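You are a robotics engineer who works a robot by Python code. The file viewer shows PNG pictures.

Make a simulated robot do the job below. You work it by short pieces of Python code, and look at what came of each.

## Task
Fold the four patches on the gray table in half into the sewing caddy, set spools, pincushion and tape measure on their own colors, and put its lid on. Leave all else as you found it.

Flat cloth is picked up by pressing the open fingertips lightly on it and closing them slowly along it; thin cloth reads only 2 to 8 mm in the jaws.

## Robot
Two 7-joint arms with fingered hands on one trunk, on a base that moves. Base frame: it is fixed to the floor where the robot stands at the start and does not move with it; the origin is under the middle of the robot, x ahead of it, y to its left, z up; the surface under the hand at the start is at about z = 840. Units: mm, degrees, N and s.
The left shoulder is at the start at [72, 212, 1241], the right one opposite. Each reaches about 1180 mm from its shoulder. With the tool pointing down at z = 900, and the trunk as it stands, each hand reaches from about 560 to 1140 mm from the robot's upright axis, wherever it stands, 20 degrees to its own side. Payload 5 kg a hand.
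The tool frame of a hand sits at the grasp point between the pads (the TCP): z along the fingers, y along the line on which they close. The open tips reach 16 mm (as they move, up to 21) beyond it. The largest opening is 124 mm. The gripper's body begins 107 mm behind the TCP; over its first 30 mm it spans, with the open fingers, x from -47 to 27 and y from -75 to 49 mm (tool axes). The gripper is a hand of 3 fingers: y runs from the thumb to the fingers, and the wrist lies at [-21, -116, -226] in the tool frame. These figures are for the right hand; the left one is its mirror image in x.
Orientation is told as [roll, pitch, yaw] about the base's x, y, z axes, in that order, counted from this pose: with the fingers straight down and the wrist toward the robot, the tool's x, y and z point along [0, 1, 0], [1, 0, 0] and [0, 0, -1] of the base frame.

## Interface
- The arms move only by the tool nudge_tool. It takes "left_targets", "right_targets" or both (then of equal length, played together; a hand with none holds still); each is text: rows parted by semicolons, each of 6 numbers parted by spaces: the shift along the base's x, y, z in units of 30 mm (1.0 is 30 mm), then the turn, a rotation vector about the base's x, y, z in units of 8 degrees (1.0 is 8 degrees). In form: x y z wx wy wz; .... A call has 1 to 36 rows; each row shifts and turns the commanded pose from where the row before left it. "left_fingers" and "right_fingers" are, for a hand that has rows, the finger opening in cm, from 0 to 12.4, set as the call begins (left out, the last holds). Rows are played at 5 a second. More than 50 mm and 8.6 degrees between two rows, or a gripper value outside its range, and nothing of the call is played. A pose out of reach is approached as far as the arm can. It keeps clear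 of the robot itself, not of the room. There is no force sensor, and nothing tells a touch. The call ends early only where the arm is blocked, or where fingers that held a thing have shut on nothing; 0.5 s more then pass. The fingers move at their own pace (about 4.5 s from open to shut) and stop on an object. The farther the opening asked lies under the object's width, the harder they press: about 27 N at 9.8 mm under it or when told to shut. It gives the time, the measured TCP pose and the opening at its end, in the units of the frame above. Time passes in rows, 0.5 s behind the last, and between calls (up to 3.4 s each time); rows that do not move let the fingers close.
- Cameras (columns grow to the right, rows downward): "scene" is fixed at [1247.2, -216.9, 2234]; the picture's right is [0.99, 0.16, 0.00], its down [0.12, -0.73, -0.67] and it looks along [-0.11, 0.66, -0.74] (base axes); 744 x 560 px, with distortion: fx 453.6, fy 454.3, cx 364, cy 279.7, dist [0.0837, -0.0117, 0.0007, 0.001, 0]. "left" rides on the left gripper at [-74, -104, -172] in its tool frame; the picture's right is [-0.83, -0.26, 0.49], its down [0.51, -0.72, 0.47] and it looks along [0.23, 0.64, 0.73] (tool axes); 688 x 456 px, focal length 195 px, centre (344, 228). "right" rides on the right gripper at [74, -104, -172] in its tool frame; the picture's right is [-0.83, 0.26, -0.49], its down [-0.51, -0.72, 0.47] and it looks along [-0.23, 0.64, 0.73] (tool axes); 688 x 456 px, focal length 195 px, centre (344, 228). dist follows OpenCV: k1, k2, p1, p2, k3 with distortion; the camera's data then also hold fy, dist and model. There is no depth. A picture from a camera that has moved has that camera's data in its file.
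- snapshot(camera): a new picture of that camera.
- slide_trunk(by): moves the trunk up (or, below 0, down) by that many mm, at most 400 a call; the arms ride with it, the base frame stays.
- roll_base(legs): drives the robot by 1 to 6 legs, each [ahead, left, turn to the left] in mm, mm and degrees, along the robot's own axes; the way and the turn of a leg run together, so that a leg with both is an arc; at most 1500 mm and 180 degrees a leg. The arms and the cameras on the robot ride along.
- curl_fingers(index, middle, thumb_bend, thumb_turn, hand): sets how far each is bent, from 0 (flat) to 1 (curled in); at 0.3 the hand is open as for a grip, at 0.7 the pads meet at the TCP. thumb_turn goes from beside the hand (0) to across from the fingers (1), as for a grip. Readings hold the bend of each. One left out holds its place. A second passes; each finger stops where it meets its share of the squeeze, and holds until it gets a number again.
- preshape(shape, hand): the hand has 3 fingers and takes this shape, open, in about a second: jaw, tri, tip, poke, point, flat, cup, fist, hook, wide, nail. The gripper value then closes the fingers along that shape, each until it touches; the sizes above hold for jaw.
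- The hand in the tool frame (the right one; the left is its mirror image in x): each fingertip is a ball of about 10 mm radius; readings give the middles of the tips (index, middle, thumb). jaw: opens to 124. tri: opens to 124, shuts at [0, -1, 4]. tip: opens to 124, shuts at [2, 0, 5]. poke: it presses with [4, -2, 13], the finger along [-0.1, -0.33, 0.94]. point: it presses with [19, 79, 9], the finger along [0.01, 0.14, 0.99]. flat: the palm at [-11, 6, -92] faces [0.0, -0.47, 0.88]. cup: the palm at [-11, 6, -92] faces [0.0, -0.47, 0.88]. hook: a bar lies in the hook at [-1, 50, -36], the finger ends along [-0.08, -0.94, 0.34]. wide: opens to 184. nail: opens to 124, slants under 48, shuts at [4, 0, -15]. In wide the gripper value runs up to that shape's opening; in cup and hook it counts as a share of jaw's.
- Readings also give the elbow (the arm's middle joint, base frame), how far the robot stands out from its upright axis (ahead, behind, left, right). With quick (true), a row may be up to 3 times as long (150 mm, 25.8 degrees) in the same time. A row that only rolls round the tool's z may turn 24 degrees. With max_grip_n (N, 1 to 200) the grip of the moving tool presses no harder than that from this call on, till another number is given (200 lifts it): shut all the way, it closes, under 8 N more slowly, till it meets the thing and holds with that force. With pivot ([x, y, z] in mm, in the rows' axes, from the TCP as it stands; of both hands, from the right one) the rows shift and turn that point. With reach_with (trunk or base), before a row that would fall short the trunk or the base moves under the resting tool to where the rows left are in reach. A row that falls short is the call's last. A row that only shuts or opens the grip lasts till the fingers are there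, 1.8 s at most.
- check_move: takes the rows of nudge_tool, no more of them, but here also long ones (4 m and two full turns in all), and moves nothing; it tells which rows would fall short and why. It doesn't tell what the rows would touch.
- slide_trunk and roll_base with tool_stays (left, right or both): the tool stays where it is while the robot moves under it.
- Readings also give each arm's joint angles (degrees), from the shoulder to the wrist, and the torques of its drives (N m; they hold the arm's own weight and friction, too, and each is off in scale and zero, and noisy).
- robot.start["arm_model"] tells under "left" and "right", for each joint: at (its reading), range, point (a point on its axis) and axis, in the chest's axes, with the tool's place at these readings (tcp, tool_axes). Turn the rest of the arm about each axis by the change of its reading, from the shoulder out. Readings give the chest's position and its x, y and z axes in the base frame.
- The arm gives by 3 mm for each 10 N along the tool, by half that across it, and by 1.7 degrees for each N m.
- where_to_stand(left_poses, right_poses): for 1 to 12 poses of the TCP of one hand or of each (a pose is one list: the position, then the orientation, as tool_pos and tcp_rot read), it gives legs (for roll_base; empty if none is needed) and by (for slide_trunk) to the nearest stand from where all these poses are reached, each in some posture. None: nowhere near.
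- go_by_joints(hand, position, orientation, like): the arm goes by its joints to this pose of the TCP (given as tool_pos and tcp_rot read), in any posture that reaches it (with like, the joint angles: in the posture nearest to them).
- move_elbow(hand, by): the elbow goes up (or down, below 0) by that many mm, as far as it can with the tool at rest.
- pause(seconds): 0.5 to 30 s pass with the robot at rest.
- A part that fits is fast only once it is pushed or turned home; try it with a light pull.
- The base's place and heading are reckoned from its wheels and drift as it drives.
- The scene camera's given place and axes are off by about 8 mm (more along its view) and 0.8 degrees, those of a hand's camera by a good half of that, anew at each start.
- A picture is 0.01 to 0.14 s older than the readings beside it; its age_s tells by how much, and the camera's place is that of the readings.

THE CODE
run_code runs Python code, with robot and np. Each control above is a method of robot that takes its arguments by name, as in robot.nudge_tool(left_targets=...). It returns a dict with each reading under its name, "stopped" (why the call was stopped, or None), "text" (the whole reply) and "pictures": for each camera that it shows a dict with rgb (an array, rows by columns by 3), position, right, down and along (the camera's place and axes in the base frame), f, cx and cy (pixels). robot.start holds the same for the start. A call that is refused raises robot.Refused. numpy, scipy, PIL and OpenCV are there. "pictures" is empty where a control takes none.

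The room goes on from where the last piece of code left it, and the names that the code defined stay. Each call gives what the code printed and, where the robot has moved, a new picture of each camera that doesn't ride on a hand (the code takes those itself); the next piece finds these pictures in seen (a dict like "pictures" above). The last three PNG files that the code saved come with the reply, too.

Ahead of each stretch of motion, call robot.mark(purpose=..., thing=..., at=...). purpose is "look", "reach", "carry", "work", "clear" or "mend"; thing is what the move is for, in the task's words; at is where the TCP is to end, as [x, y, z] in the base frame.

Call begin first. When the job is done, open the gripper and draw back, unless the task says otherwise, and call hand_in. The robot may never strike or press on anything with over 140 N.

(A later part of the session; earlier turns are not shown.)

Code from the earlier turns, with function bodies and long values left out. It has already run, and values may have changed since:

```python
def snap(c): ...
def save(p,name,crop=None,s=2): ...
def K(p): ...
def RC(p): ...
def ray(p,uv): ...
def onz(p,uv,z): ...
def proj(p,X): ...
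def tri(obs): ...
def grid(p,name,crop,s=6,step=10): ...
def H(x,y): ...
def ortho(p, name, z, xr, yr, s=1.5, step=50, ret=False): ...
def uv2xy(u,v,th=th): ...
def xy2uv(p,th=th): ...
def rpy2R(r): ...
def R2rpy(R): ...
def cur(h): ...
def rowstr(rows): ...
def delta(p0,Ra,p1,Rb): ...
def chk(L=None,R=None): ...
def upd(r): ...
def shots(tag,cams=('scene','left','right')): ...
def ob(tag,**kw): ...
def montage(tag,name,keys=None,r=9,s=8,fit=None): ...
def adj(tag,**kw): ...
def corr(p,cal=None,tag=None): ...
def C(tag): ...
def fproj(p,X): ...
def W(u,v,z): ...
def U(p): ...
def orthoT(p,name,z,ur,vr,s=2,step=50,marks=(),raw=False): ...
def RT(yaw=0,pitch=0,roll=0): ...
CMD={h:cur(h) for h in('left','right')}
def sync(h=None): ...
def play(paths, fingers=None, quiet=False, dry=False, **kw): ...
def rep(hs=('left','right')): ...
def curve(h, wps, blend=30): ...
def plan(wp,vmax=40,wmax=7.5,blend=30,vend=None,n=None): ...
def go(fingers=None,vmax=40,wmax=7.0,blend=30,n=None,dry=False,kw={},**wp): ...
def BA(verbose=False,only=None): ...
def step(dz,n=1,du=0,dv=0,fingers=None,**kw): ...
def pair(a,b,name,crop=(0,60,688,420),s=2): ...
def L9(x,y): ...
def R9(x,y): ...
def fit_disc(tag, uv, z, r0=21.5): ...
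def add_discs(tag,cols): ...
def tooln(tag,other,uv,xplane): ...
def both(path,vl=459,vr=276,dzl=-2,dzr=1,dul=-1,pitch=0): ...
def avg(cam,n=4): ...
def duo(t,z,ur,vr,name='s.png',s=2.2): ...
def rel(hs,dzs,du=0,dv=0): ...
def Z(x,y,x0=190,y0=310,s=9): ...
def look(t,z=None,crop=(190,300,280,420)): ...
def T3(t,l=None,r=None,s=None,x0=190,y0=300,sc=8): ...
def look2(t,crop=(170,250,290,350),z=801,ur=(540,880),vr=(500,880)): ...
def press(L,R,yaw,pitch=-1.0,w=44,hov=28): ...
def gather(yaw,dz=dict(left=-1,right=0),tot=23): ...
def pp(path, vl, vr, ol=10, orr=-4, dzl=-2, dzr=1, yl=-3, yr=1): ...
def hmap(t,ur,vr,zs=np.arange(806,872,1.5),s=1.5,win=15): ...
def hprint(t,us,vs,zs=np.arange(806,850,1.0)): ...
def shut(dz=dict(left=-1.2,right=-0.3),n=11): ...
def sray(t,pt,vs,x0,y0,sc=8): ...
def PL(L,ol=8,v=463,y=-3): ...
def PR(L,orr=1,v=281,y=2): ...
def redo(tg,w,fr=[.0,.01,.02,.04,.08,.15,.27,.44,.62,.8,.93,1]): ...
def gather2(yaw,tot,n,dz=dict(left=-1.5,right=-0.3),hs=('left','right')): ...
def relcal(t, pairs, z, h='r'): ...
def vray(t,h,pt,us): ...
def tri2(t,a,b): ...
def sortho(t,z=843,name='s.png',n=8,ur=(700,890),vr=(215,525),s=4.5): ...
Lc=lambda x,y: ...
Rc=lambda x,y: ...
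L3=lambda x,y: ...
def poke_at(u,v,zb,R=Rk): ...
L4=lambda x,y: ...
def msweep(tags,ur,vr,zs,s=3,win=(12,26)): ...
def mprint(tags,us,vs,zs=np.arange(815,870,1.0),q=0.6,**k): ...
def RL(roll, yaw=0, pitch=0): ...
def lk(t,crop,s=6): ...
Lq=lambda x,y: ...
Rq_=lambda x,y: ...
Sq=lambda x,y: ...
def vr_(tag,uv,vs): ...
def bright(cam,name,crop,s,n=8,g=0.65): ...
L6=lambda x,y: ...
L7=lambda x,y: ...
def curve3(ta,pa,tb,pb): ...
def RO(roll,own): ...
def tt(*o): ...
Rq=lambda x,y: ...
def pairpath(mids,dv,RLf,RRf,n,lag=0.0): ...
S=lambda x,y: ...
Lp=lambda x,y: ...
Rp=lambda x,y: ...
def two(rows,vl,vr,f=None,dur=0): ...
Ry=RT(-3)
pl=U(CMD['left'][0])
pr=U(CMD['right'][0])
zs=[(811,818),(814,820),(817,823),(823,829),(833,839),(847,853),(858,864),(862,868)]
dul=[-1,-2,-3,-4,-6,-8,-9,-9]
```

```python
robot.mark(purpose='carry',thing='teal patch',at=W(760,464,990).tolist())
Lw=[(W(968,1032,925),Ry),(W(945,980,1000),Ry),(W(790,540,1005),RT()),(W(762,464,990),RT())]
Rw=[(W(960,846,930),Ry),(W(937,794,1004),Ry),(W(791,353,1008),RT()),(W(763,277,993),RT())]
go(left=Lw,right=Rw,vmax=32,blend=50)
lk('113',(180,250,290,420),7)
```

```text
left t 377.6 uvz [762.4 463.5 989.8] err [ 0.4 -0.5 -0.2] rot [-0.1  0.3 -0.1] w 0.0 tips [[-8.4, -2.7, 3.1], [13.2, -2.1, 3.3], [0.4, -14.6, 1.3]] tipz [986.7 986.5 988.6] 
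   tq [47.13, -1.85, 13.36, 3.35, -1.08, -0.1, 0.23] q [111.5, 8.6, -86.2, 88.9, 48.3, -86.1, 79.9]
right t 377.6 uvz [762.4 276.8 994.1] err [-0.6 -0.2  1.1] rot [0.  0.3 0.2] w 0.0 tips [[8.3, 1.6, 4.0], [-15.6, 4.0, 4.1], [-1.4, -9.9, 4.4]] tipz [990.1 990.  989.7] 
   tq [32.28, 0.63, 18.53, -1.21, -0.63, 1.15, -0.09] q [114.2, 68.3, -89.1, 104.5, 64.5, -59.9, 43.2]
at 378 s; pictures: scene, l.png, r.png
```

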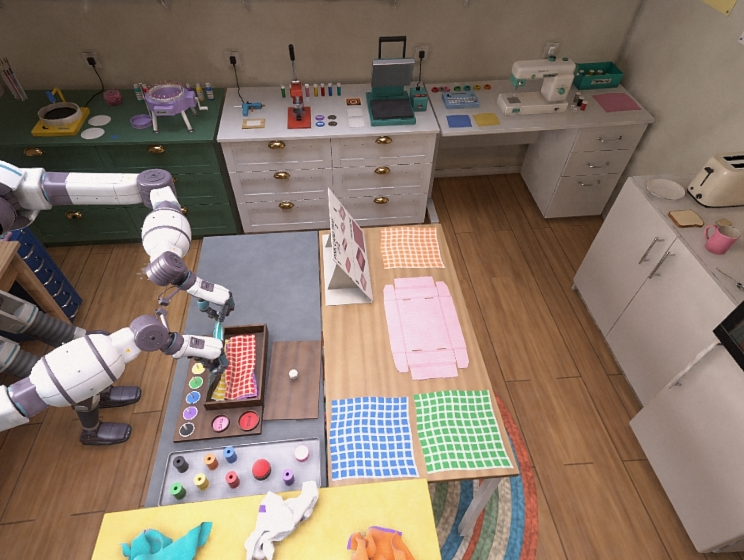

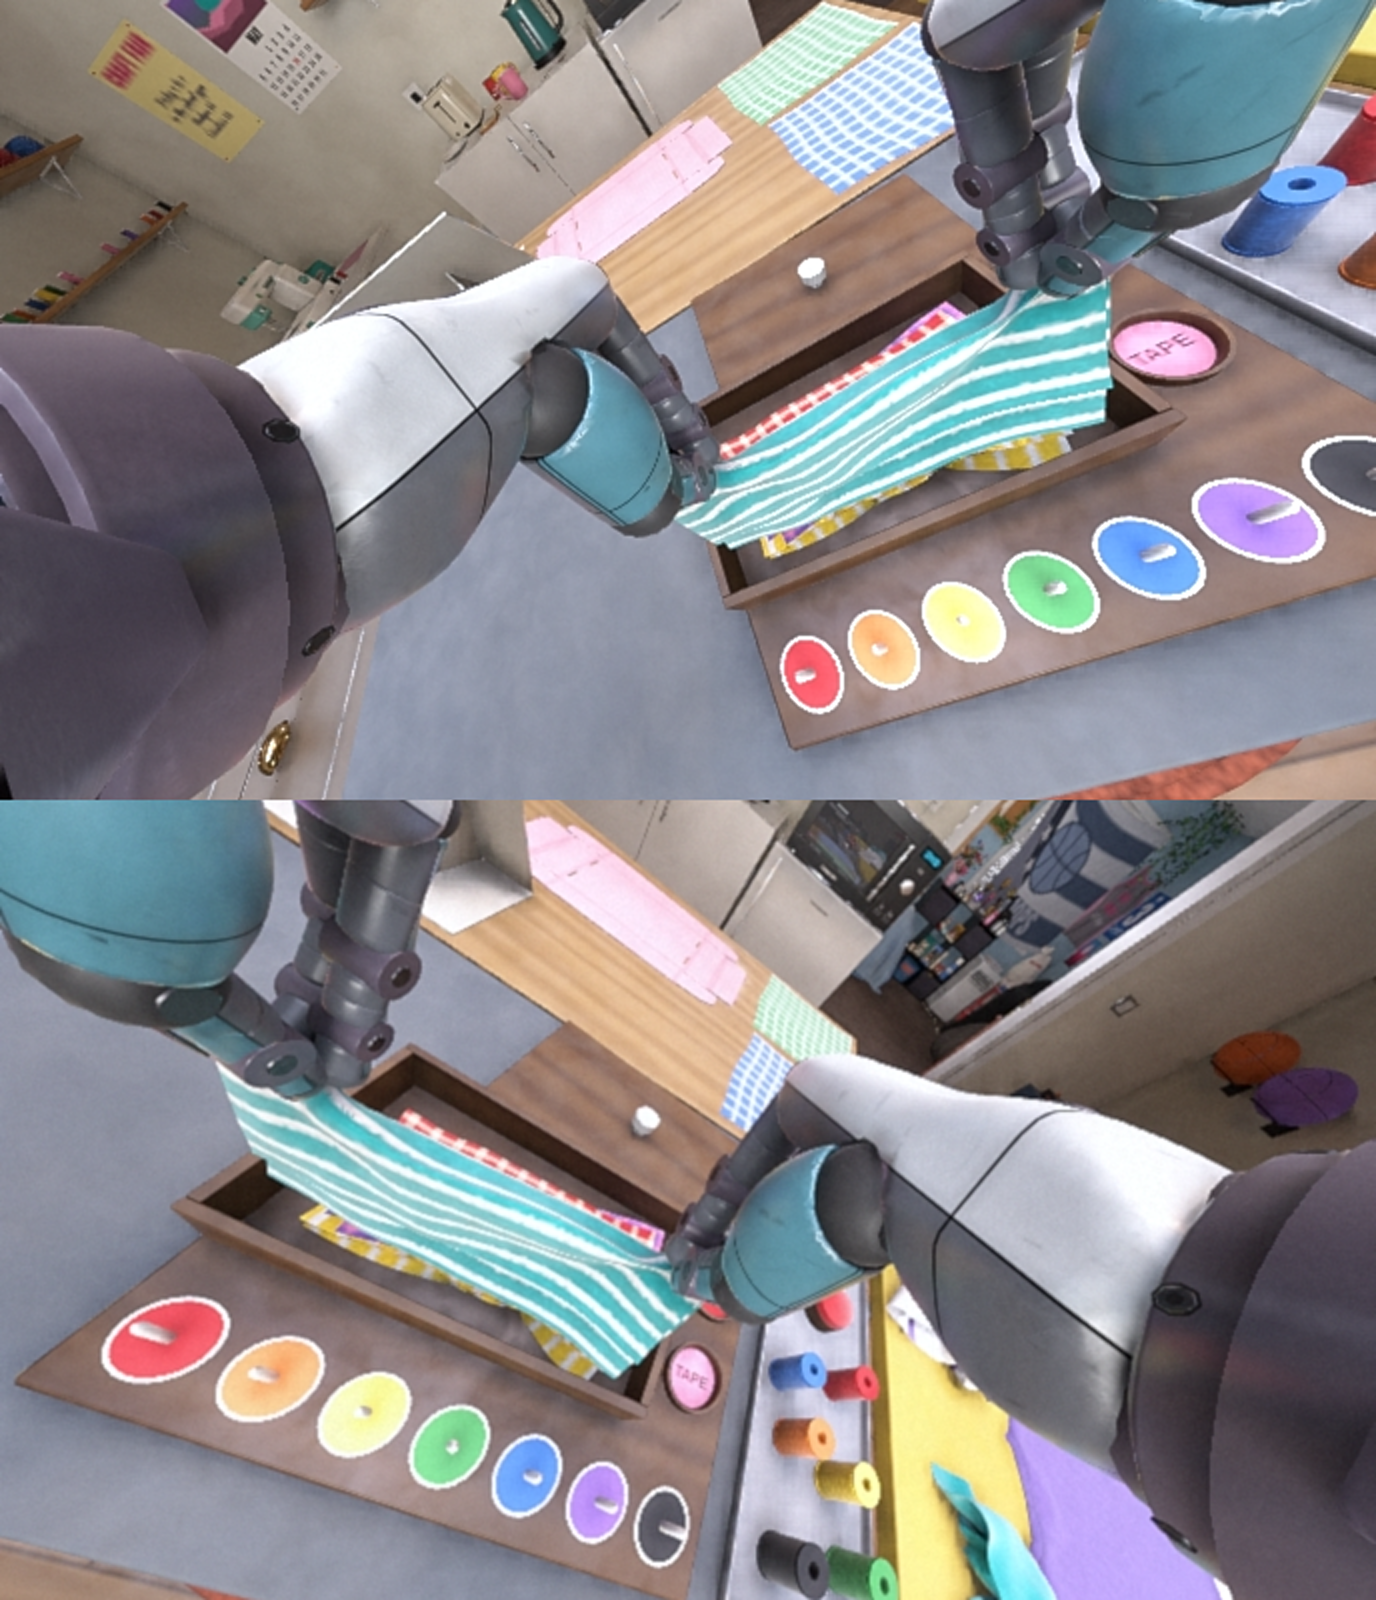

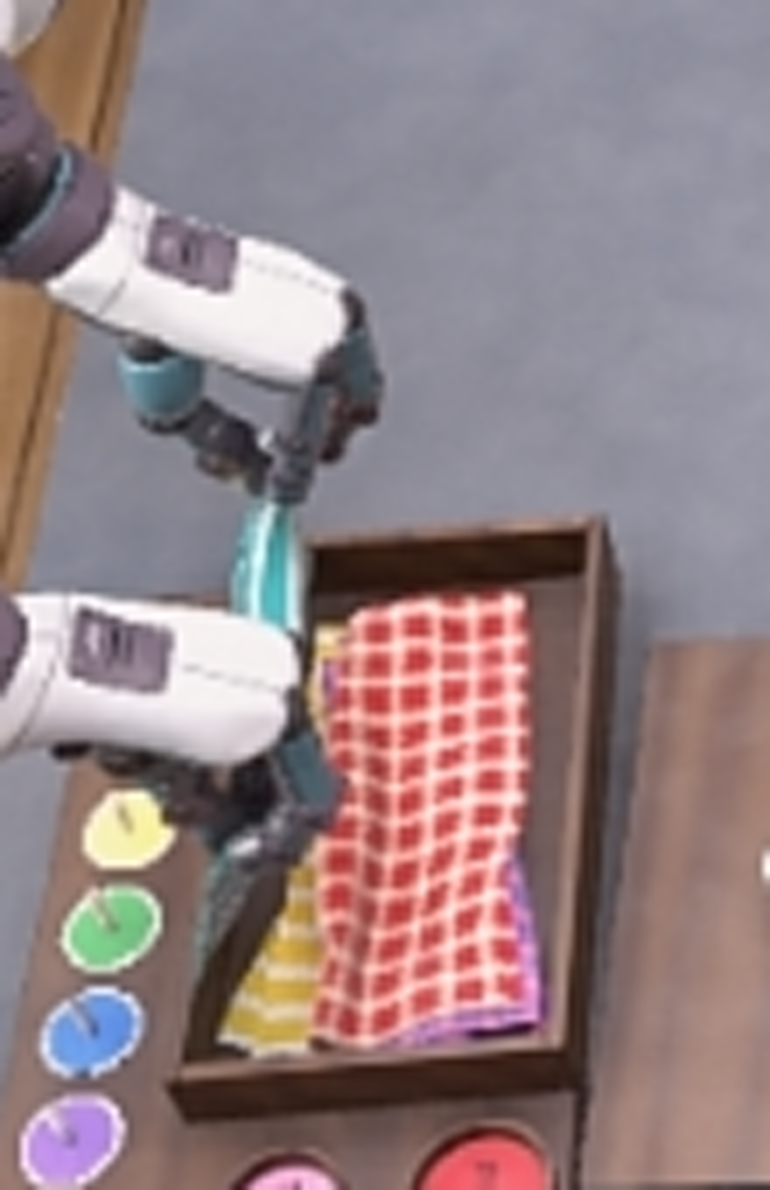

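```python
bright('left','l.png',(325,165,575,325),6)
bright('right','r.png',(100,160,370,340),5)
bright('scene','s.png',(195,310,265,410),12)
```

```text
at 378 s; pictures: l.png, r.png, s.png
```

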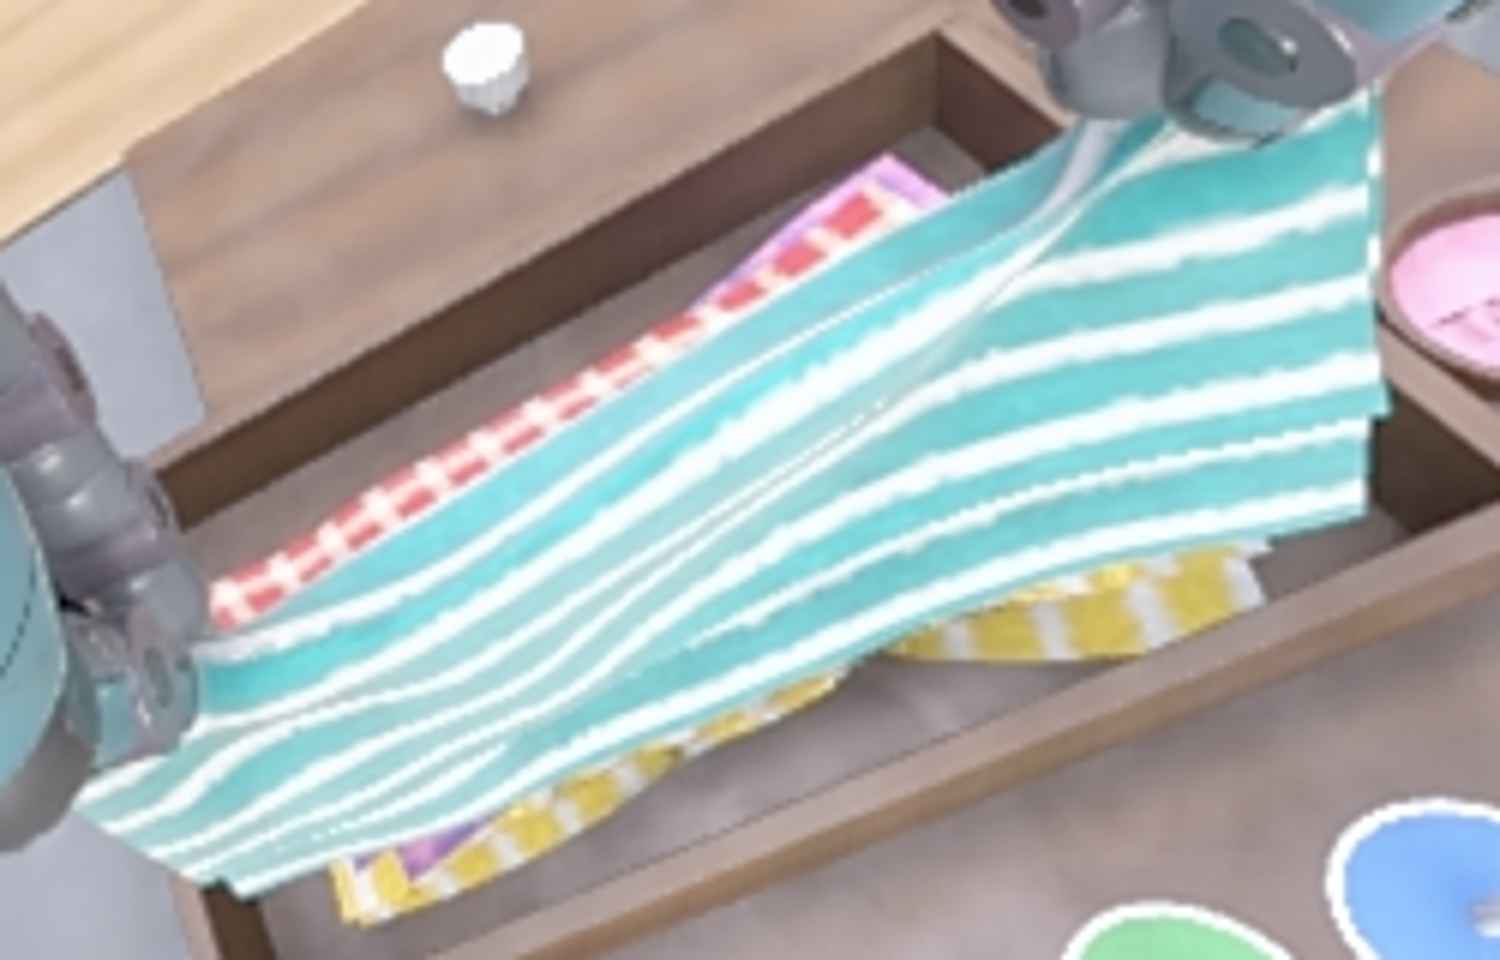

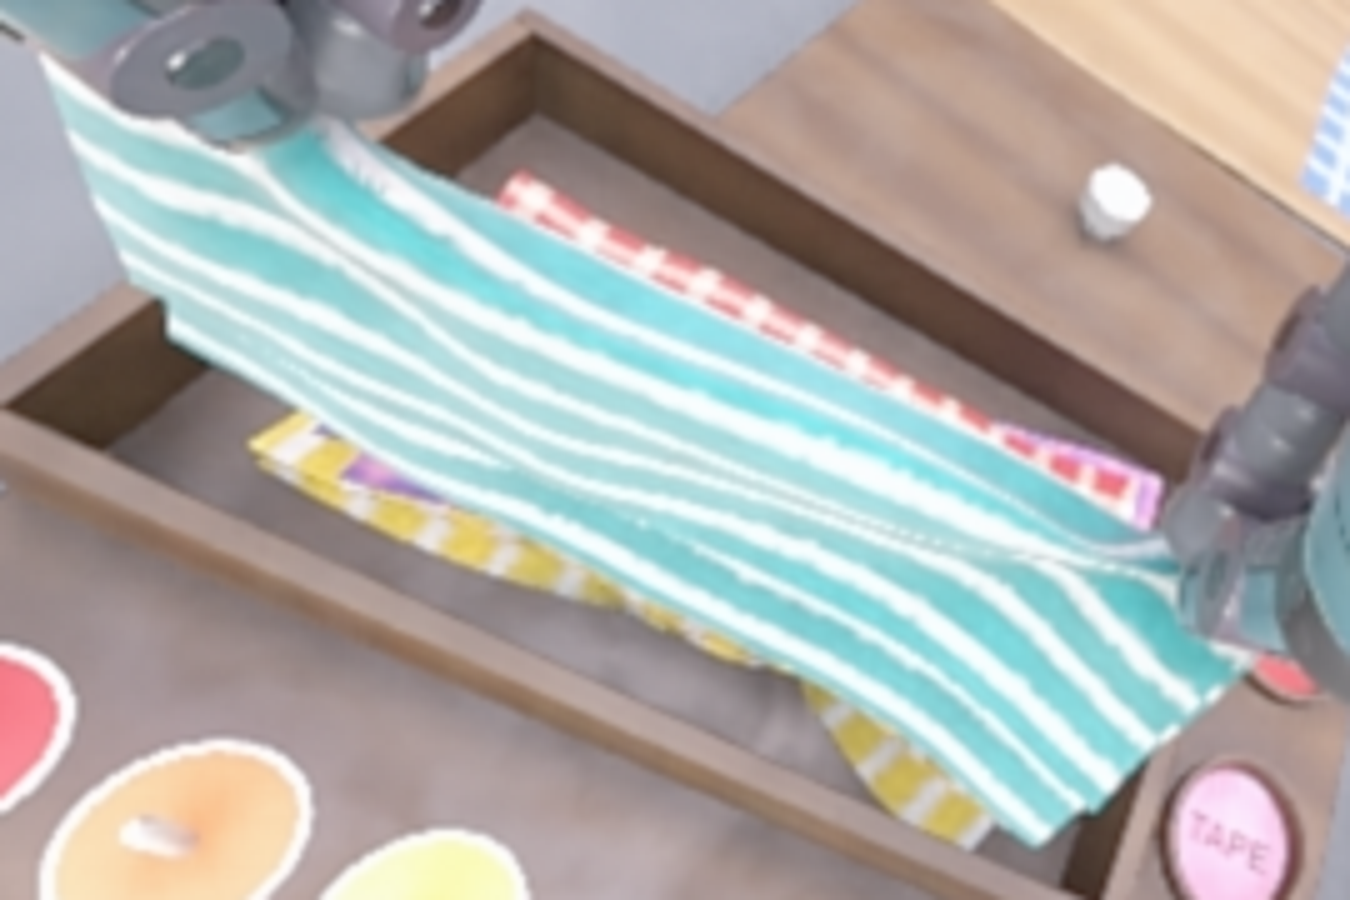

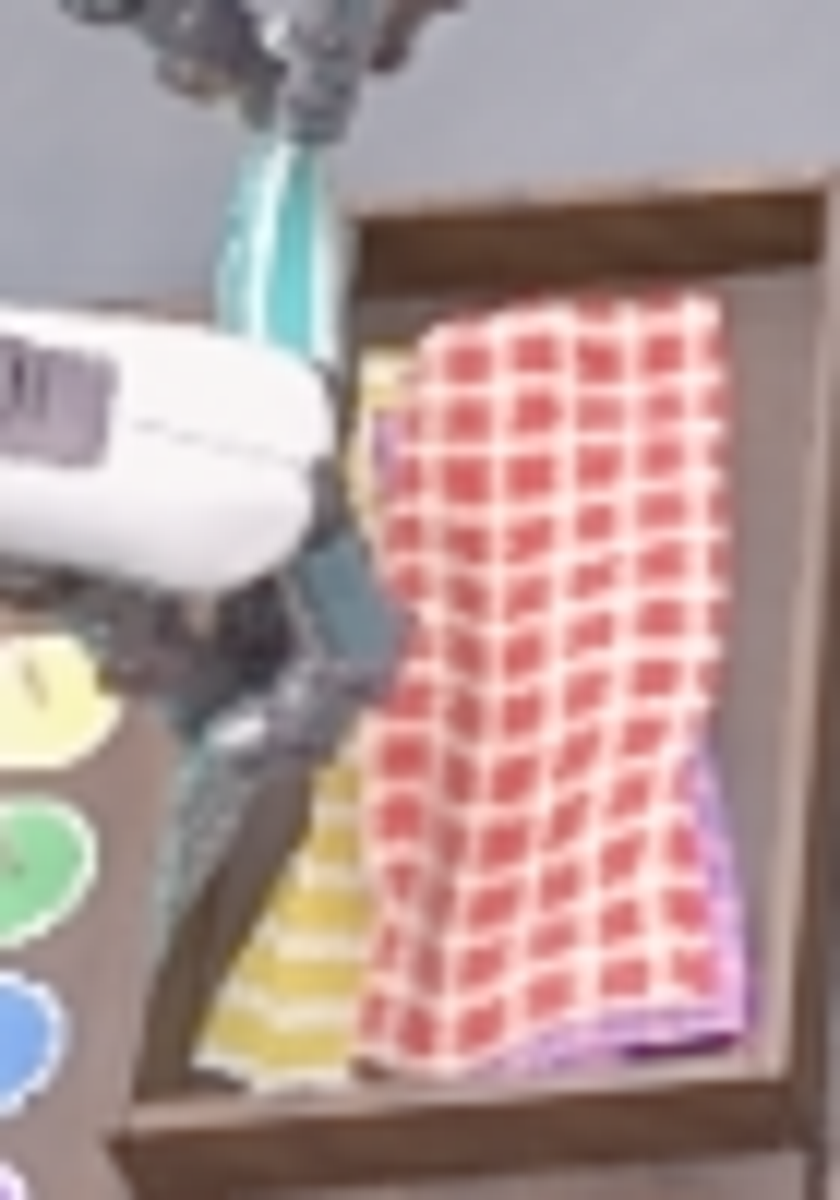

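```python
S=lambda x,y:(C('113s'),Z(x,y,195,310,12))
Lp=lambda x,y:(C('113l'),Z(x,y,325,165,6))
Rp=lambda x,y:(C('113r'),Z(x,y,100,160,5))
print('R long');tt(Lp(1367,515),Rp(1040,848));tt(Lp(1367,515),Rp(1040,848),S(152,985))
print('R short');tt(Lp(1388,412),Rp(1098,808))
print('L long');tt(Lp(240,898),Rp(170,338))
print('L short');tt(Lp(195,880),Rp(133,280))
def zray(t,pt,zs):
    o,d=ray(*pt);o=U(o);d=U(d);return [np.round(o+(z-o[2])/d[2]*d).tolist() for z in zs]
for nm,a,b in [('Rlong',Lp(1367,515),Rp(1040,848)),('Rshort',Lp(1388,412),Rp(1098,808)),('Llong',Lp(240,898),Rp(170,338)),('Lshort',Lp(195,880),Rp(133,280)),('mid long',Lp(850,655),Rp(690,625))]:
    print(nm,zray(0,a,[865,880,895,910]),zray(0,b,[865,880,895,910]))
sortho('113',843,'s.png')
```

```text
R long
[719.5 254.5 865.2] [[0.4, 0.4], [0.2, -0.4]]
[718.  256.1 870.1] [[1.5, 0.5], [-0.0, 0.0], [0.4, -0.2]]
R short
[727.3 253.4 896.9] [[0.2, 0.2], [0.1, -0.2]]
L long
[743.  505.4 861.7] [[0.4, 0.8], [0.8, -0.9]]
L short
[742.6 504.  891.5] [[0.5, 1.0], [1.0, -1.1]]
Rlong [[720.0, 254.0, 865.0], [717.0, 261.0, 880.0], [714.0, 268.0, 895.0], [711.0, 275.0, 910.0]] [[719.0, 254.0, 865.0], [716.0, 259.0, 880.0], [713.0, 264.0, 895.0], [710.0, 269.0, 910.0]]
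Rshort [[736.0, 237.0, 865.0], [732.0, 245.0, 880.0], [728.0, 252.0, 895.0], [724.0, 260.0, 910.0]] [[735.0, 242.0, 865.0], [731.0, 247.0, 880.0], [727.0, 253.0, 895.0], [724.0, 258.0, 910.0]]
Llong [[743.0, 504.0, 865.0], [739.0, 499.0, 880.0], [735.0, 493.0, 895.0], [731.0, 488.0, 910.0]] [[741.0, 503.0, 865.0], [737.0, 495.0, 880.0], [733.0, 488.0, 895.0], [729.0, 480.0, 910.0]]
Lshort [[752.0, 515.0, 865.0], [748.0, 509.0, 880.0], [743.0, 503.0, 895.0], [738.0, 497.0, 910.0]] [[749.0, 519.0, 865.0], [744.0, 510.0, 880.0], [740.0, 502.0, 895.0], [736.0, 493.0, 910.0]]
mid long [[736.0, 348.0, 865.0], [732.0, 350.0, 880.0], [728.0, 352.0, 895.0], [724.0, 354.0, 910.0]] [[733.0, 367.0, 865.0], [729.0, 366.0, 880.0], [725.0, 365.0, 895.0], [722.0, 364.0, 910.0]]
at 378 s; pictures: s.png
```

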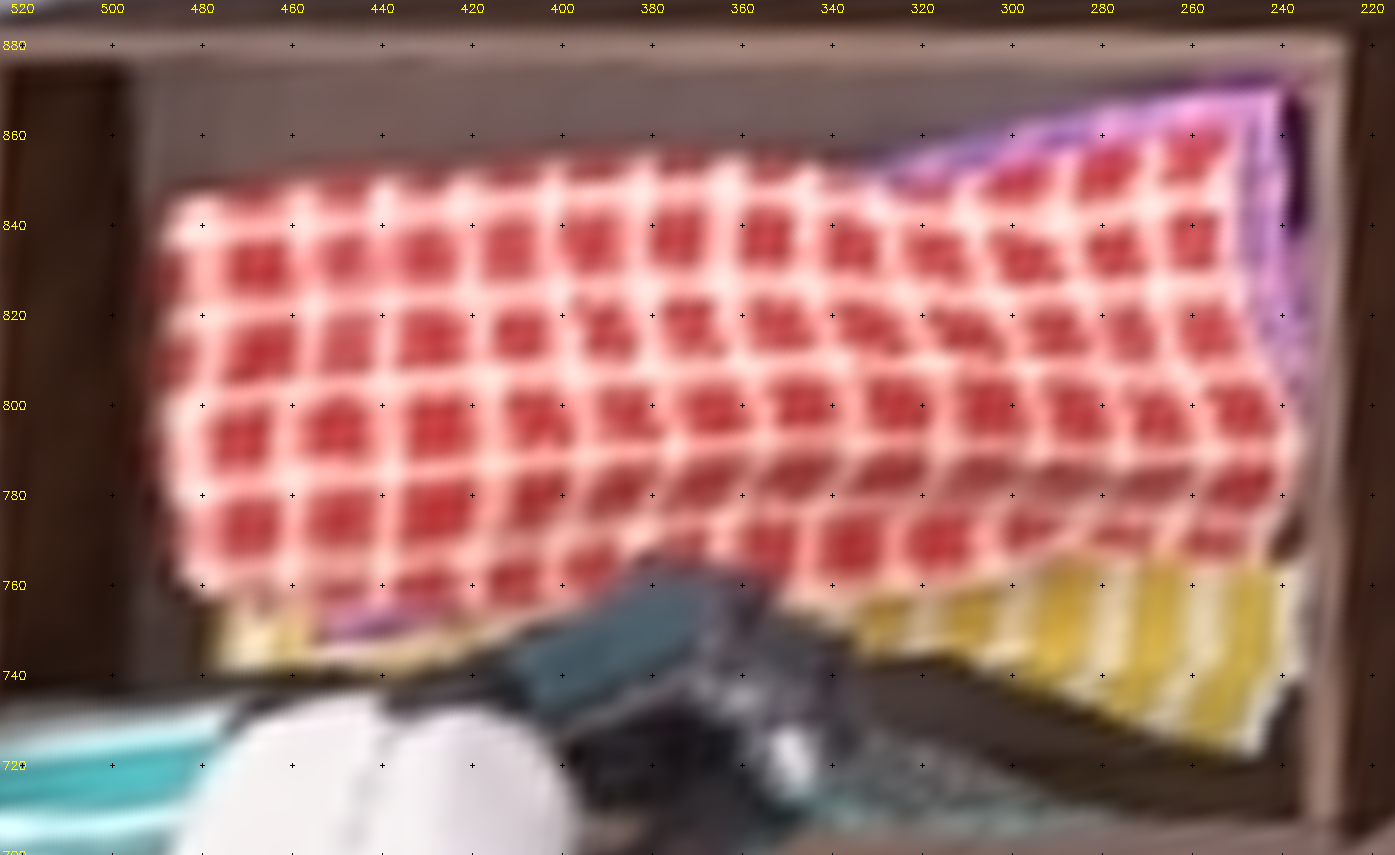

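```python
def lr(L,R_,vl=457,vr=270,f=None,**k):
    return go(left=[(W(a[0],vl,a[1]),RT(0,a[2] if len(a)>2 else 0)) for a in L],right=[(W(a[0],vr,a[1]),RT(0,a[2] if len(a)>2 else 0)) for a in R_],fingers=f,**k)
robot.mark(purpose='carry',thing='teal patch',at=W(815,457,872).tolist())
lr([(764,950),(776,932),(770,916)],[(780,950),(788,931),(780,914)],vmax=12,blend=8)
lk('114',(190,290,290,420),8)
bright('left','s.png',(325,150,625,340),5)
```

```text
left t 380.0 uvz [770.6 456.4 915.4] err [ 0.6 -0.6 -0.6] rot [-0.   0.2 -0.2] w 0.0 tips [[-8.4, -2.7, 3.1], [13.2, -2.1, 3.3], [0.4, -14.6, 1.3]] tipz [912.3 912.1 914.2] 
   tq [47.27, -2.55, 13.3, 3.51, -0.92, -0.18, 0.06] q [107.0, 7.4, -89.1, 85.6, 43.8, -81.7, 80.9]
right t 380.0 uvz [778.9 270.1 914.4] err [-1.1  0.1  0.4] rot [0.  0.3 0.2] w 0.0 tips [[8.3, 1.6, 4.0], [-15.6, 4.0, 4.1], [-1.4, -9.9, 4.4]] tipz [910.4 910.3 910. ] 
   tq [33.79, 1.53, 18.25, -0.06, -0.53, 0.9, -0.11] q [109.3, 66.2, -92.0, 100.2, 60.1, -52.7, 44.8]
at 380 s; pictures: scene, l.png, r.png, s.png
```

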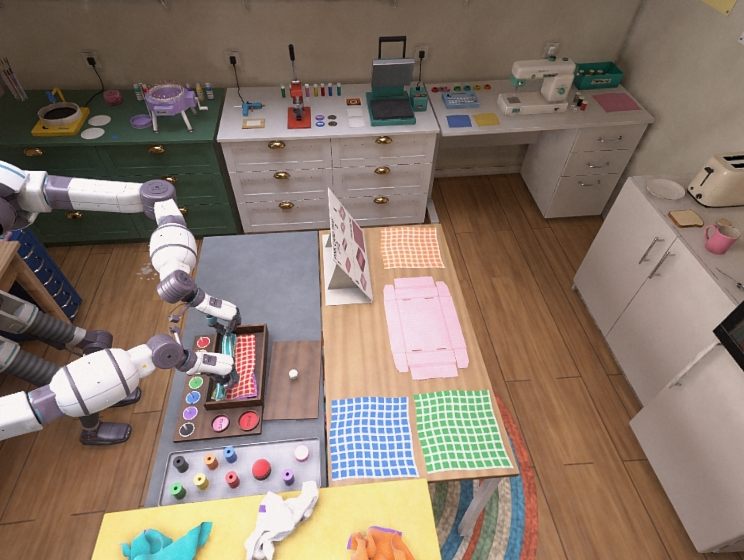

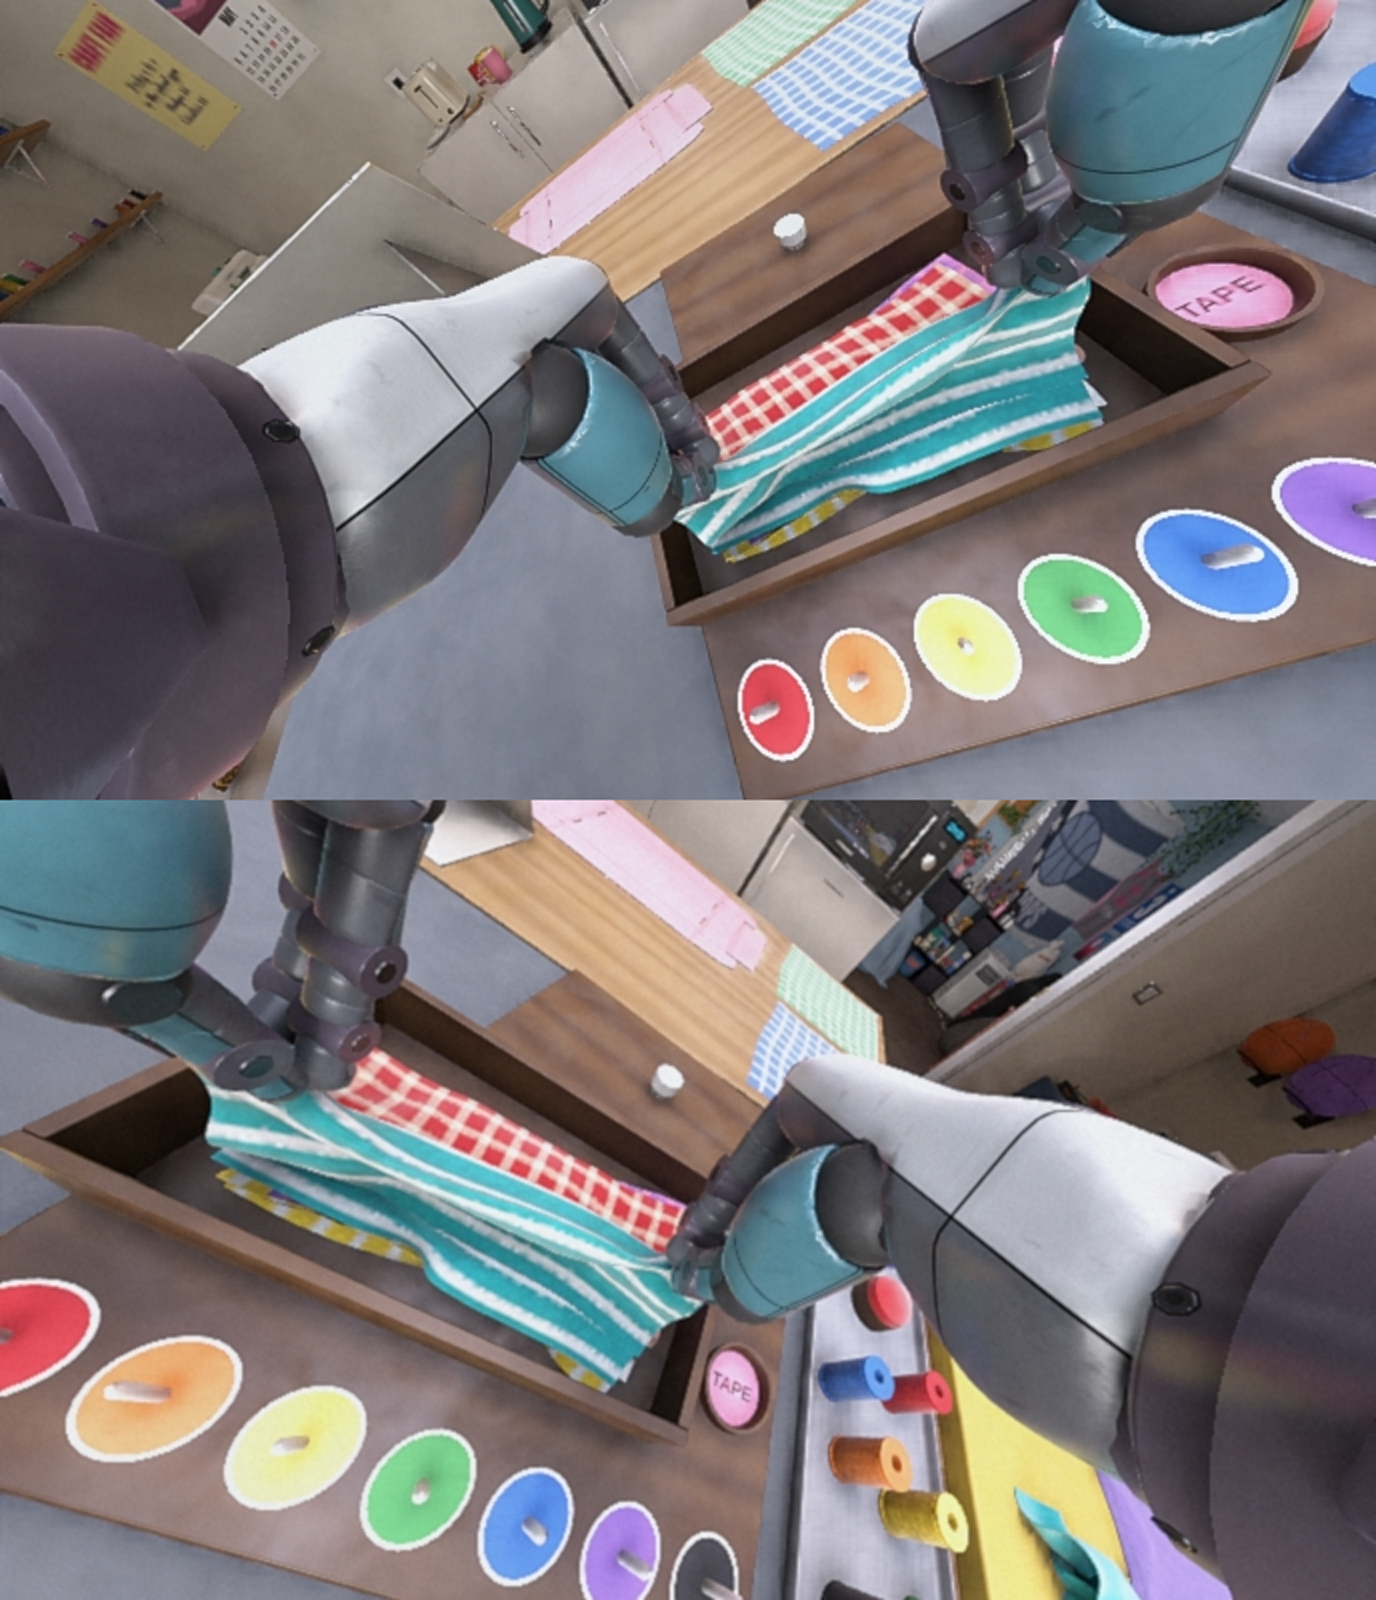

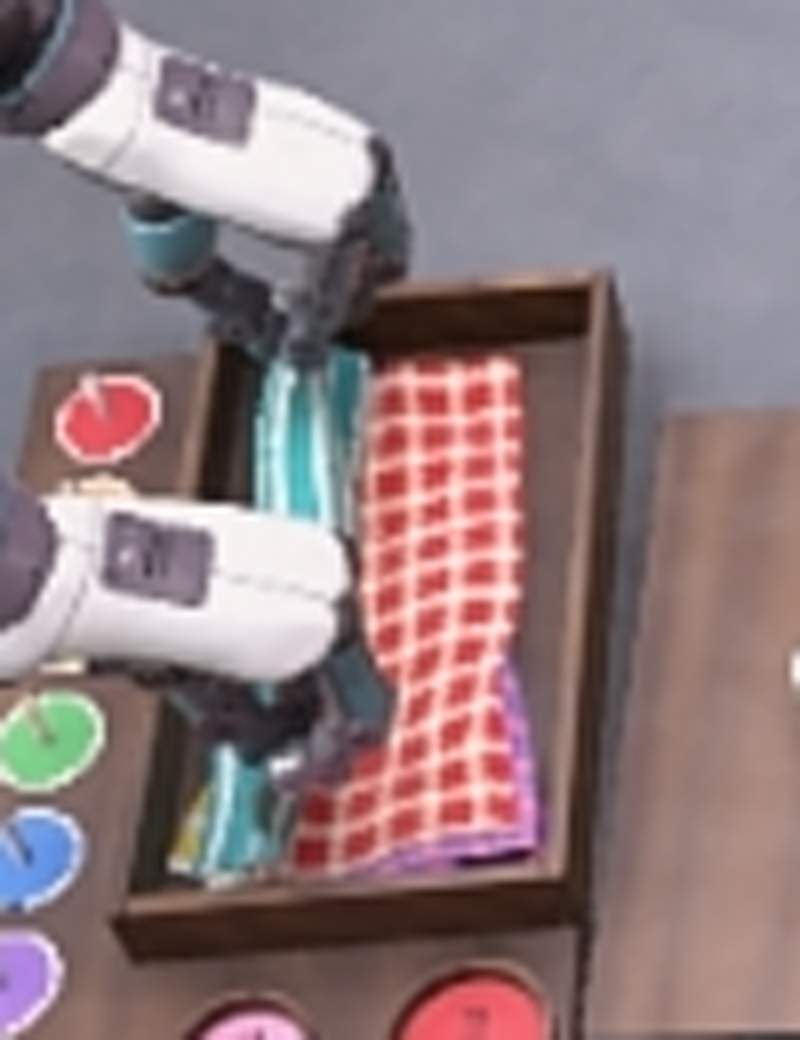

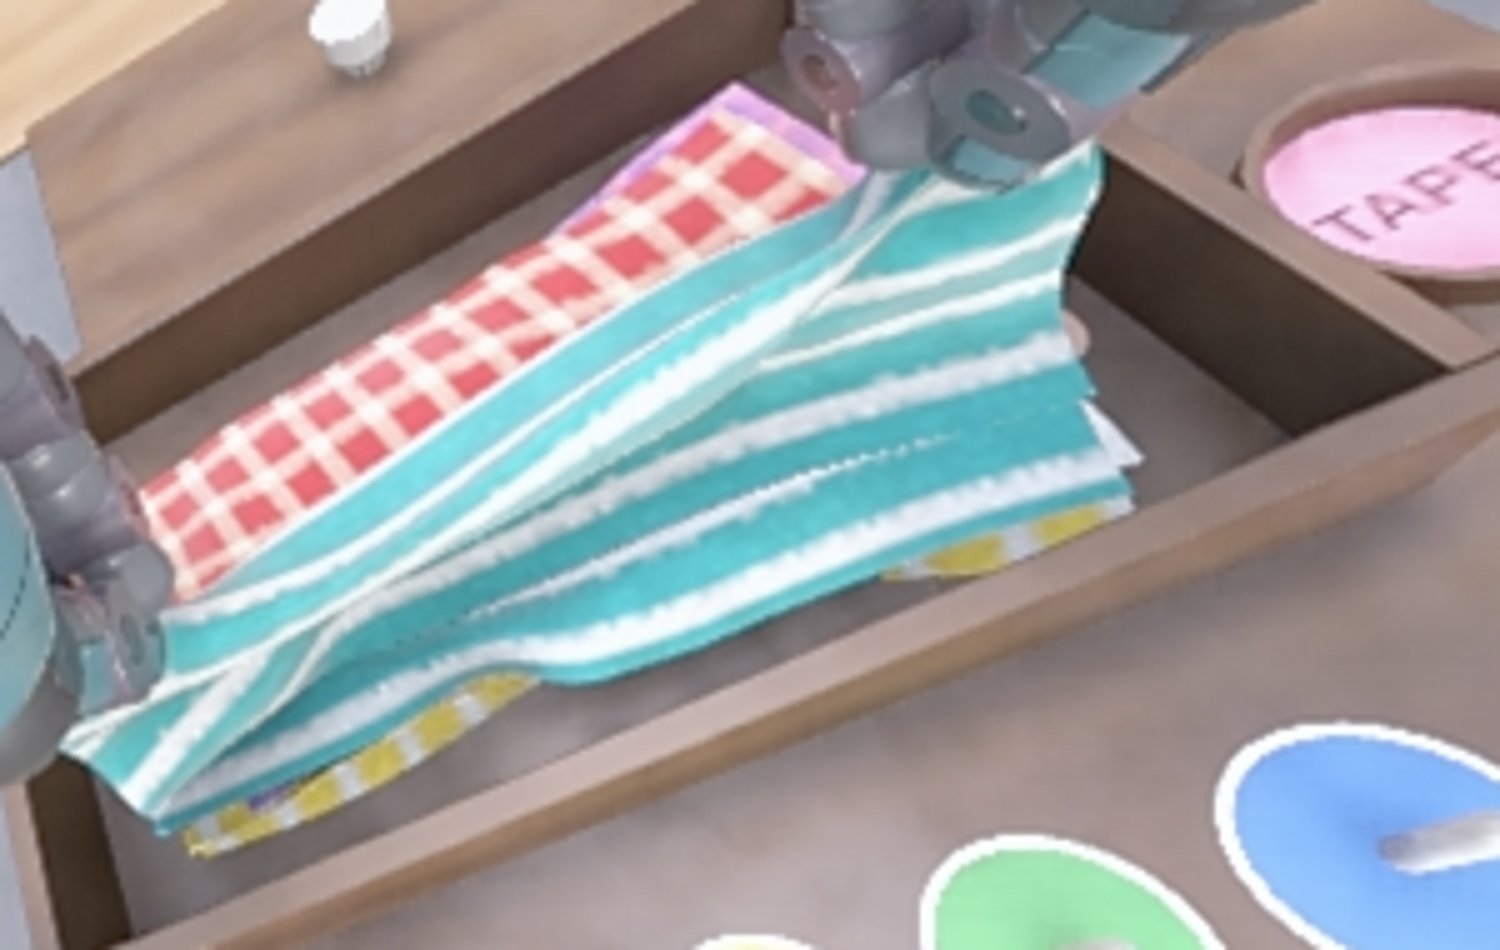

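```python
bright('right','r.png',(90,150,370,345),5)
duo('114',822,(700,890),(215,525),'l.png',2.4)
```

```text
at 380 s; pictures: r.png, l.png
```

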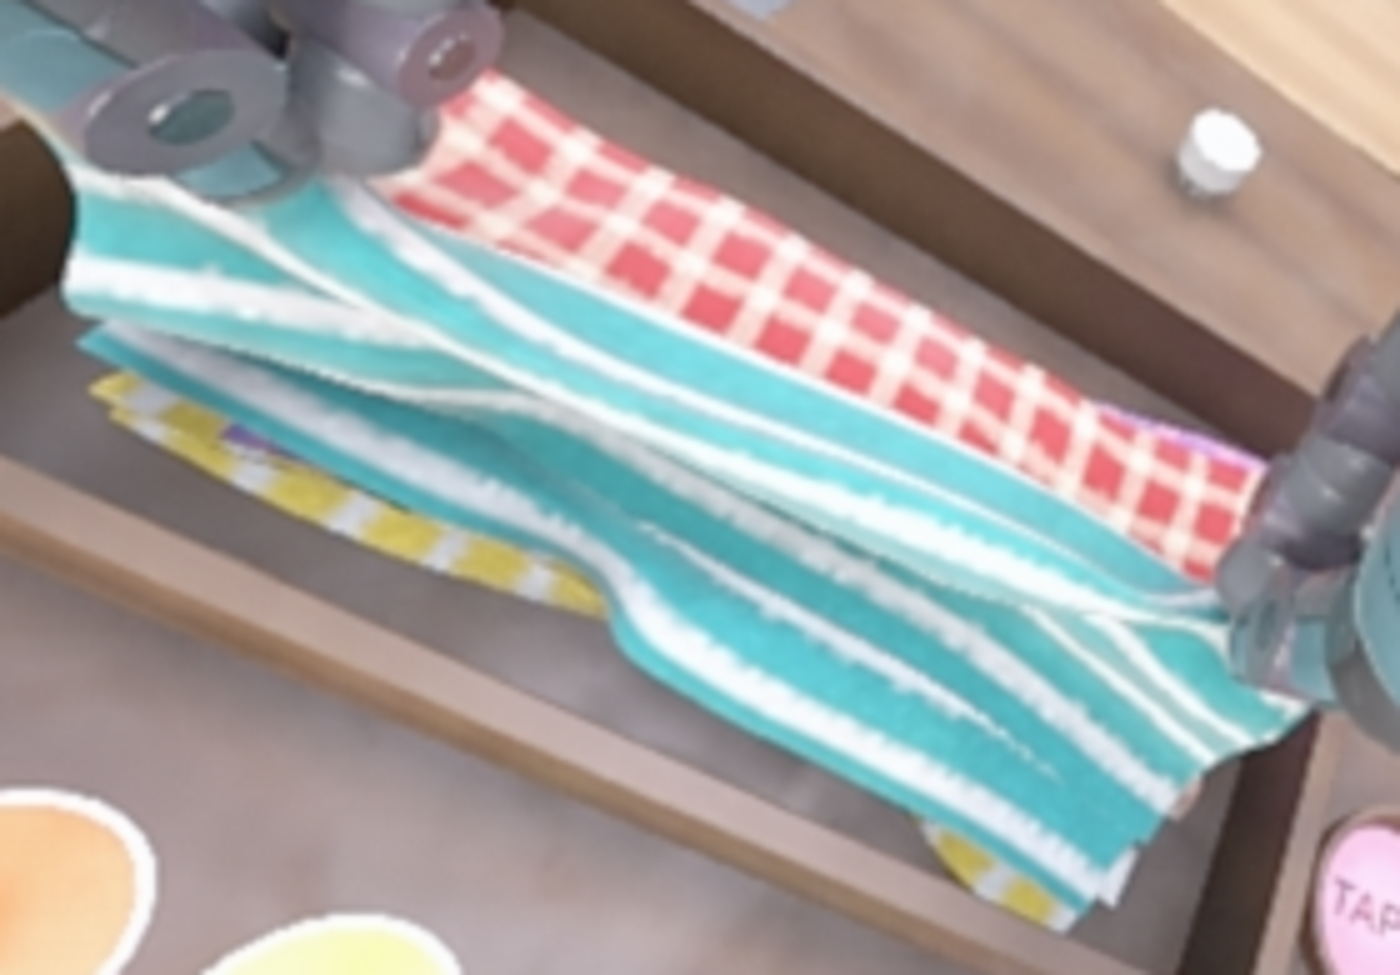

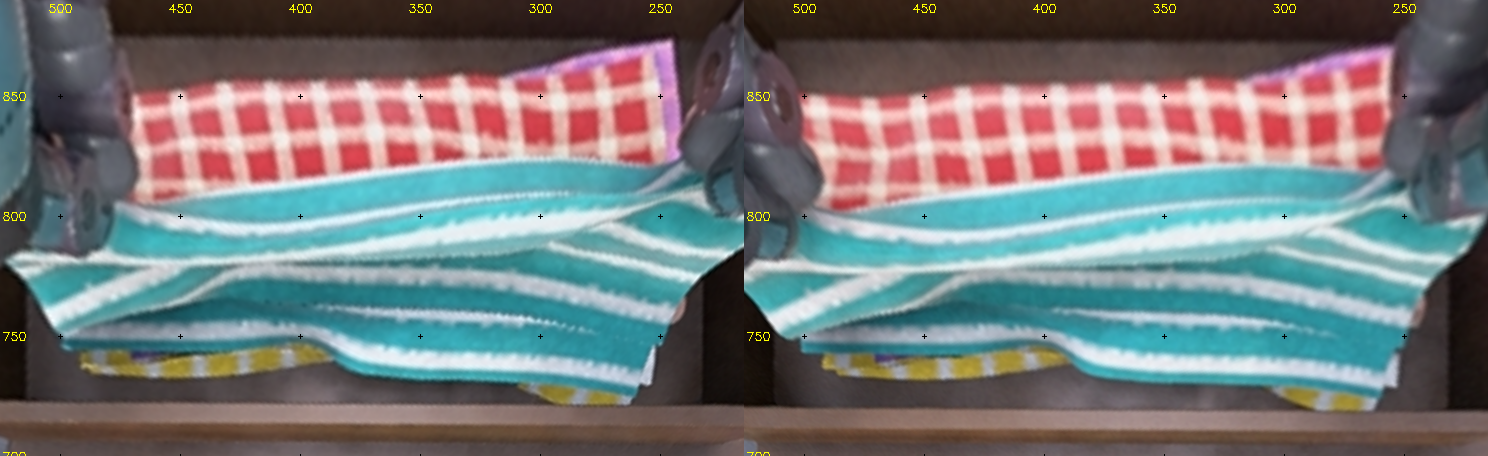

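```python
lr([(769,932),(752,932)],[(774,929),(742,929)],vmax=10,blend=8)
lk('115',(190,290,290,420),8)
bright('left','s.png',(325,150,625,340),5)
```

```text
left t 381.8 uvz [752.4 456.3 931.5] err [ 0.4 -0.7 -0.5] rot [-0.1  0.3 -0.2] w 0.0 tips [[-8.4, -2.7, 3.1], [13.2, -2.1, 3.3], [0.4, -14.6, 1.3]] tipz [928.4 928.2 930.3] 
   tq [46.33, -2.15, 12.85, 4.29, -1.01, -0.3, 0.17] q [108.0, 8.0, -88.8, 88.9, 44.6, -84.1, 82.4]
right t 381.8 uvz [741.2 269.9 930.2] err [-0.8 -0.1  1.2] rot [0.  0.2 0.2] w 0.0 tips [[8.3, 1.6, 4.0], [-15.6, 4.0, 4.1], [-1.4, -9.9, 4.4]] tipz [926.2 926.1 925.8] 
   tq [30.92, 2.69, 18.26, -0.35, -0.59, 0.86, -0.11] q [109.3, 70.3, -90.8, 106.6, 59.3, -54.9, 46.5]
at 382 s; pictures: scene, l.png, r.png, s.png
```

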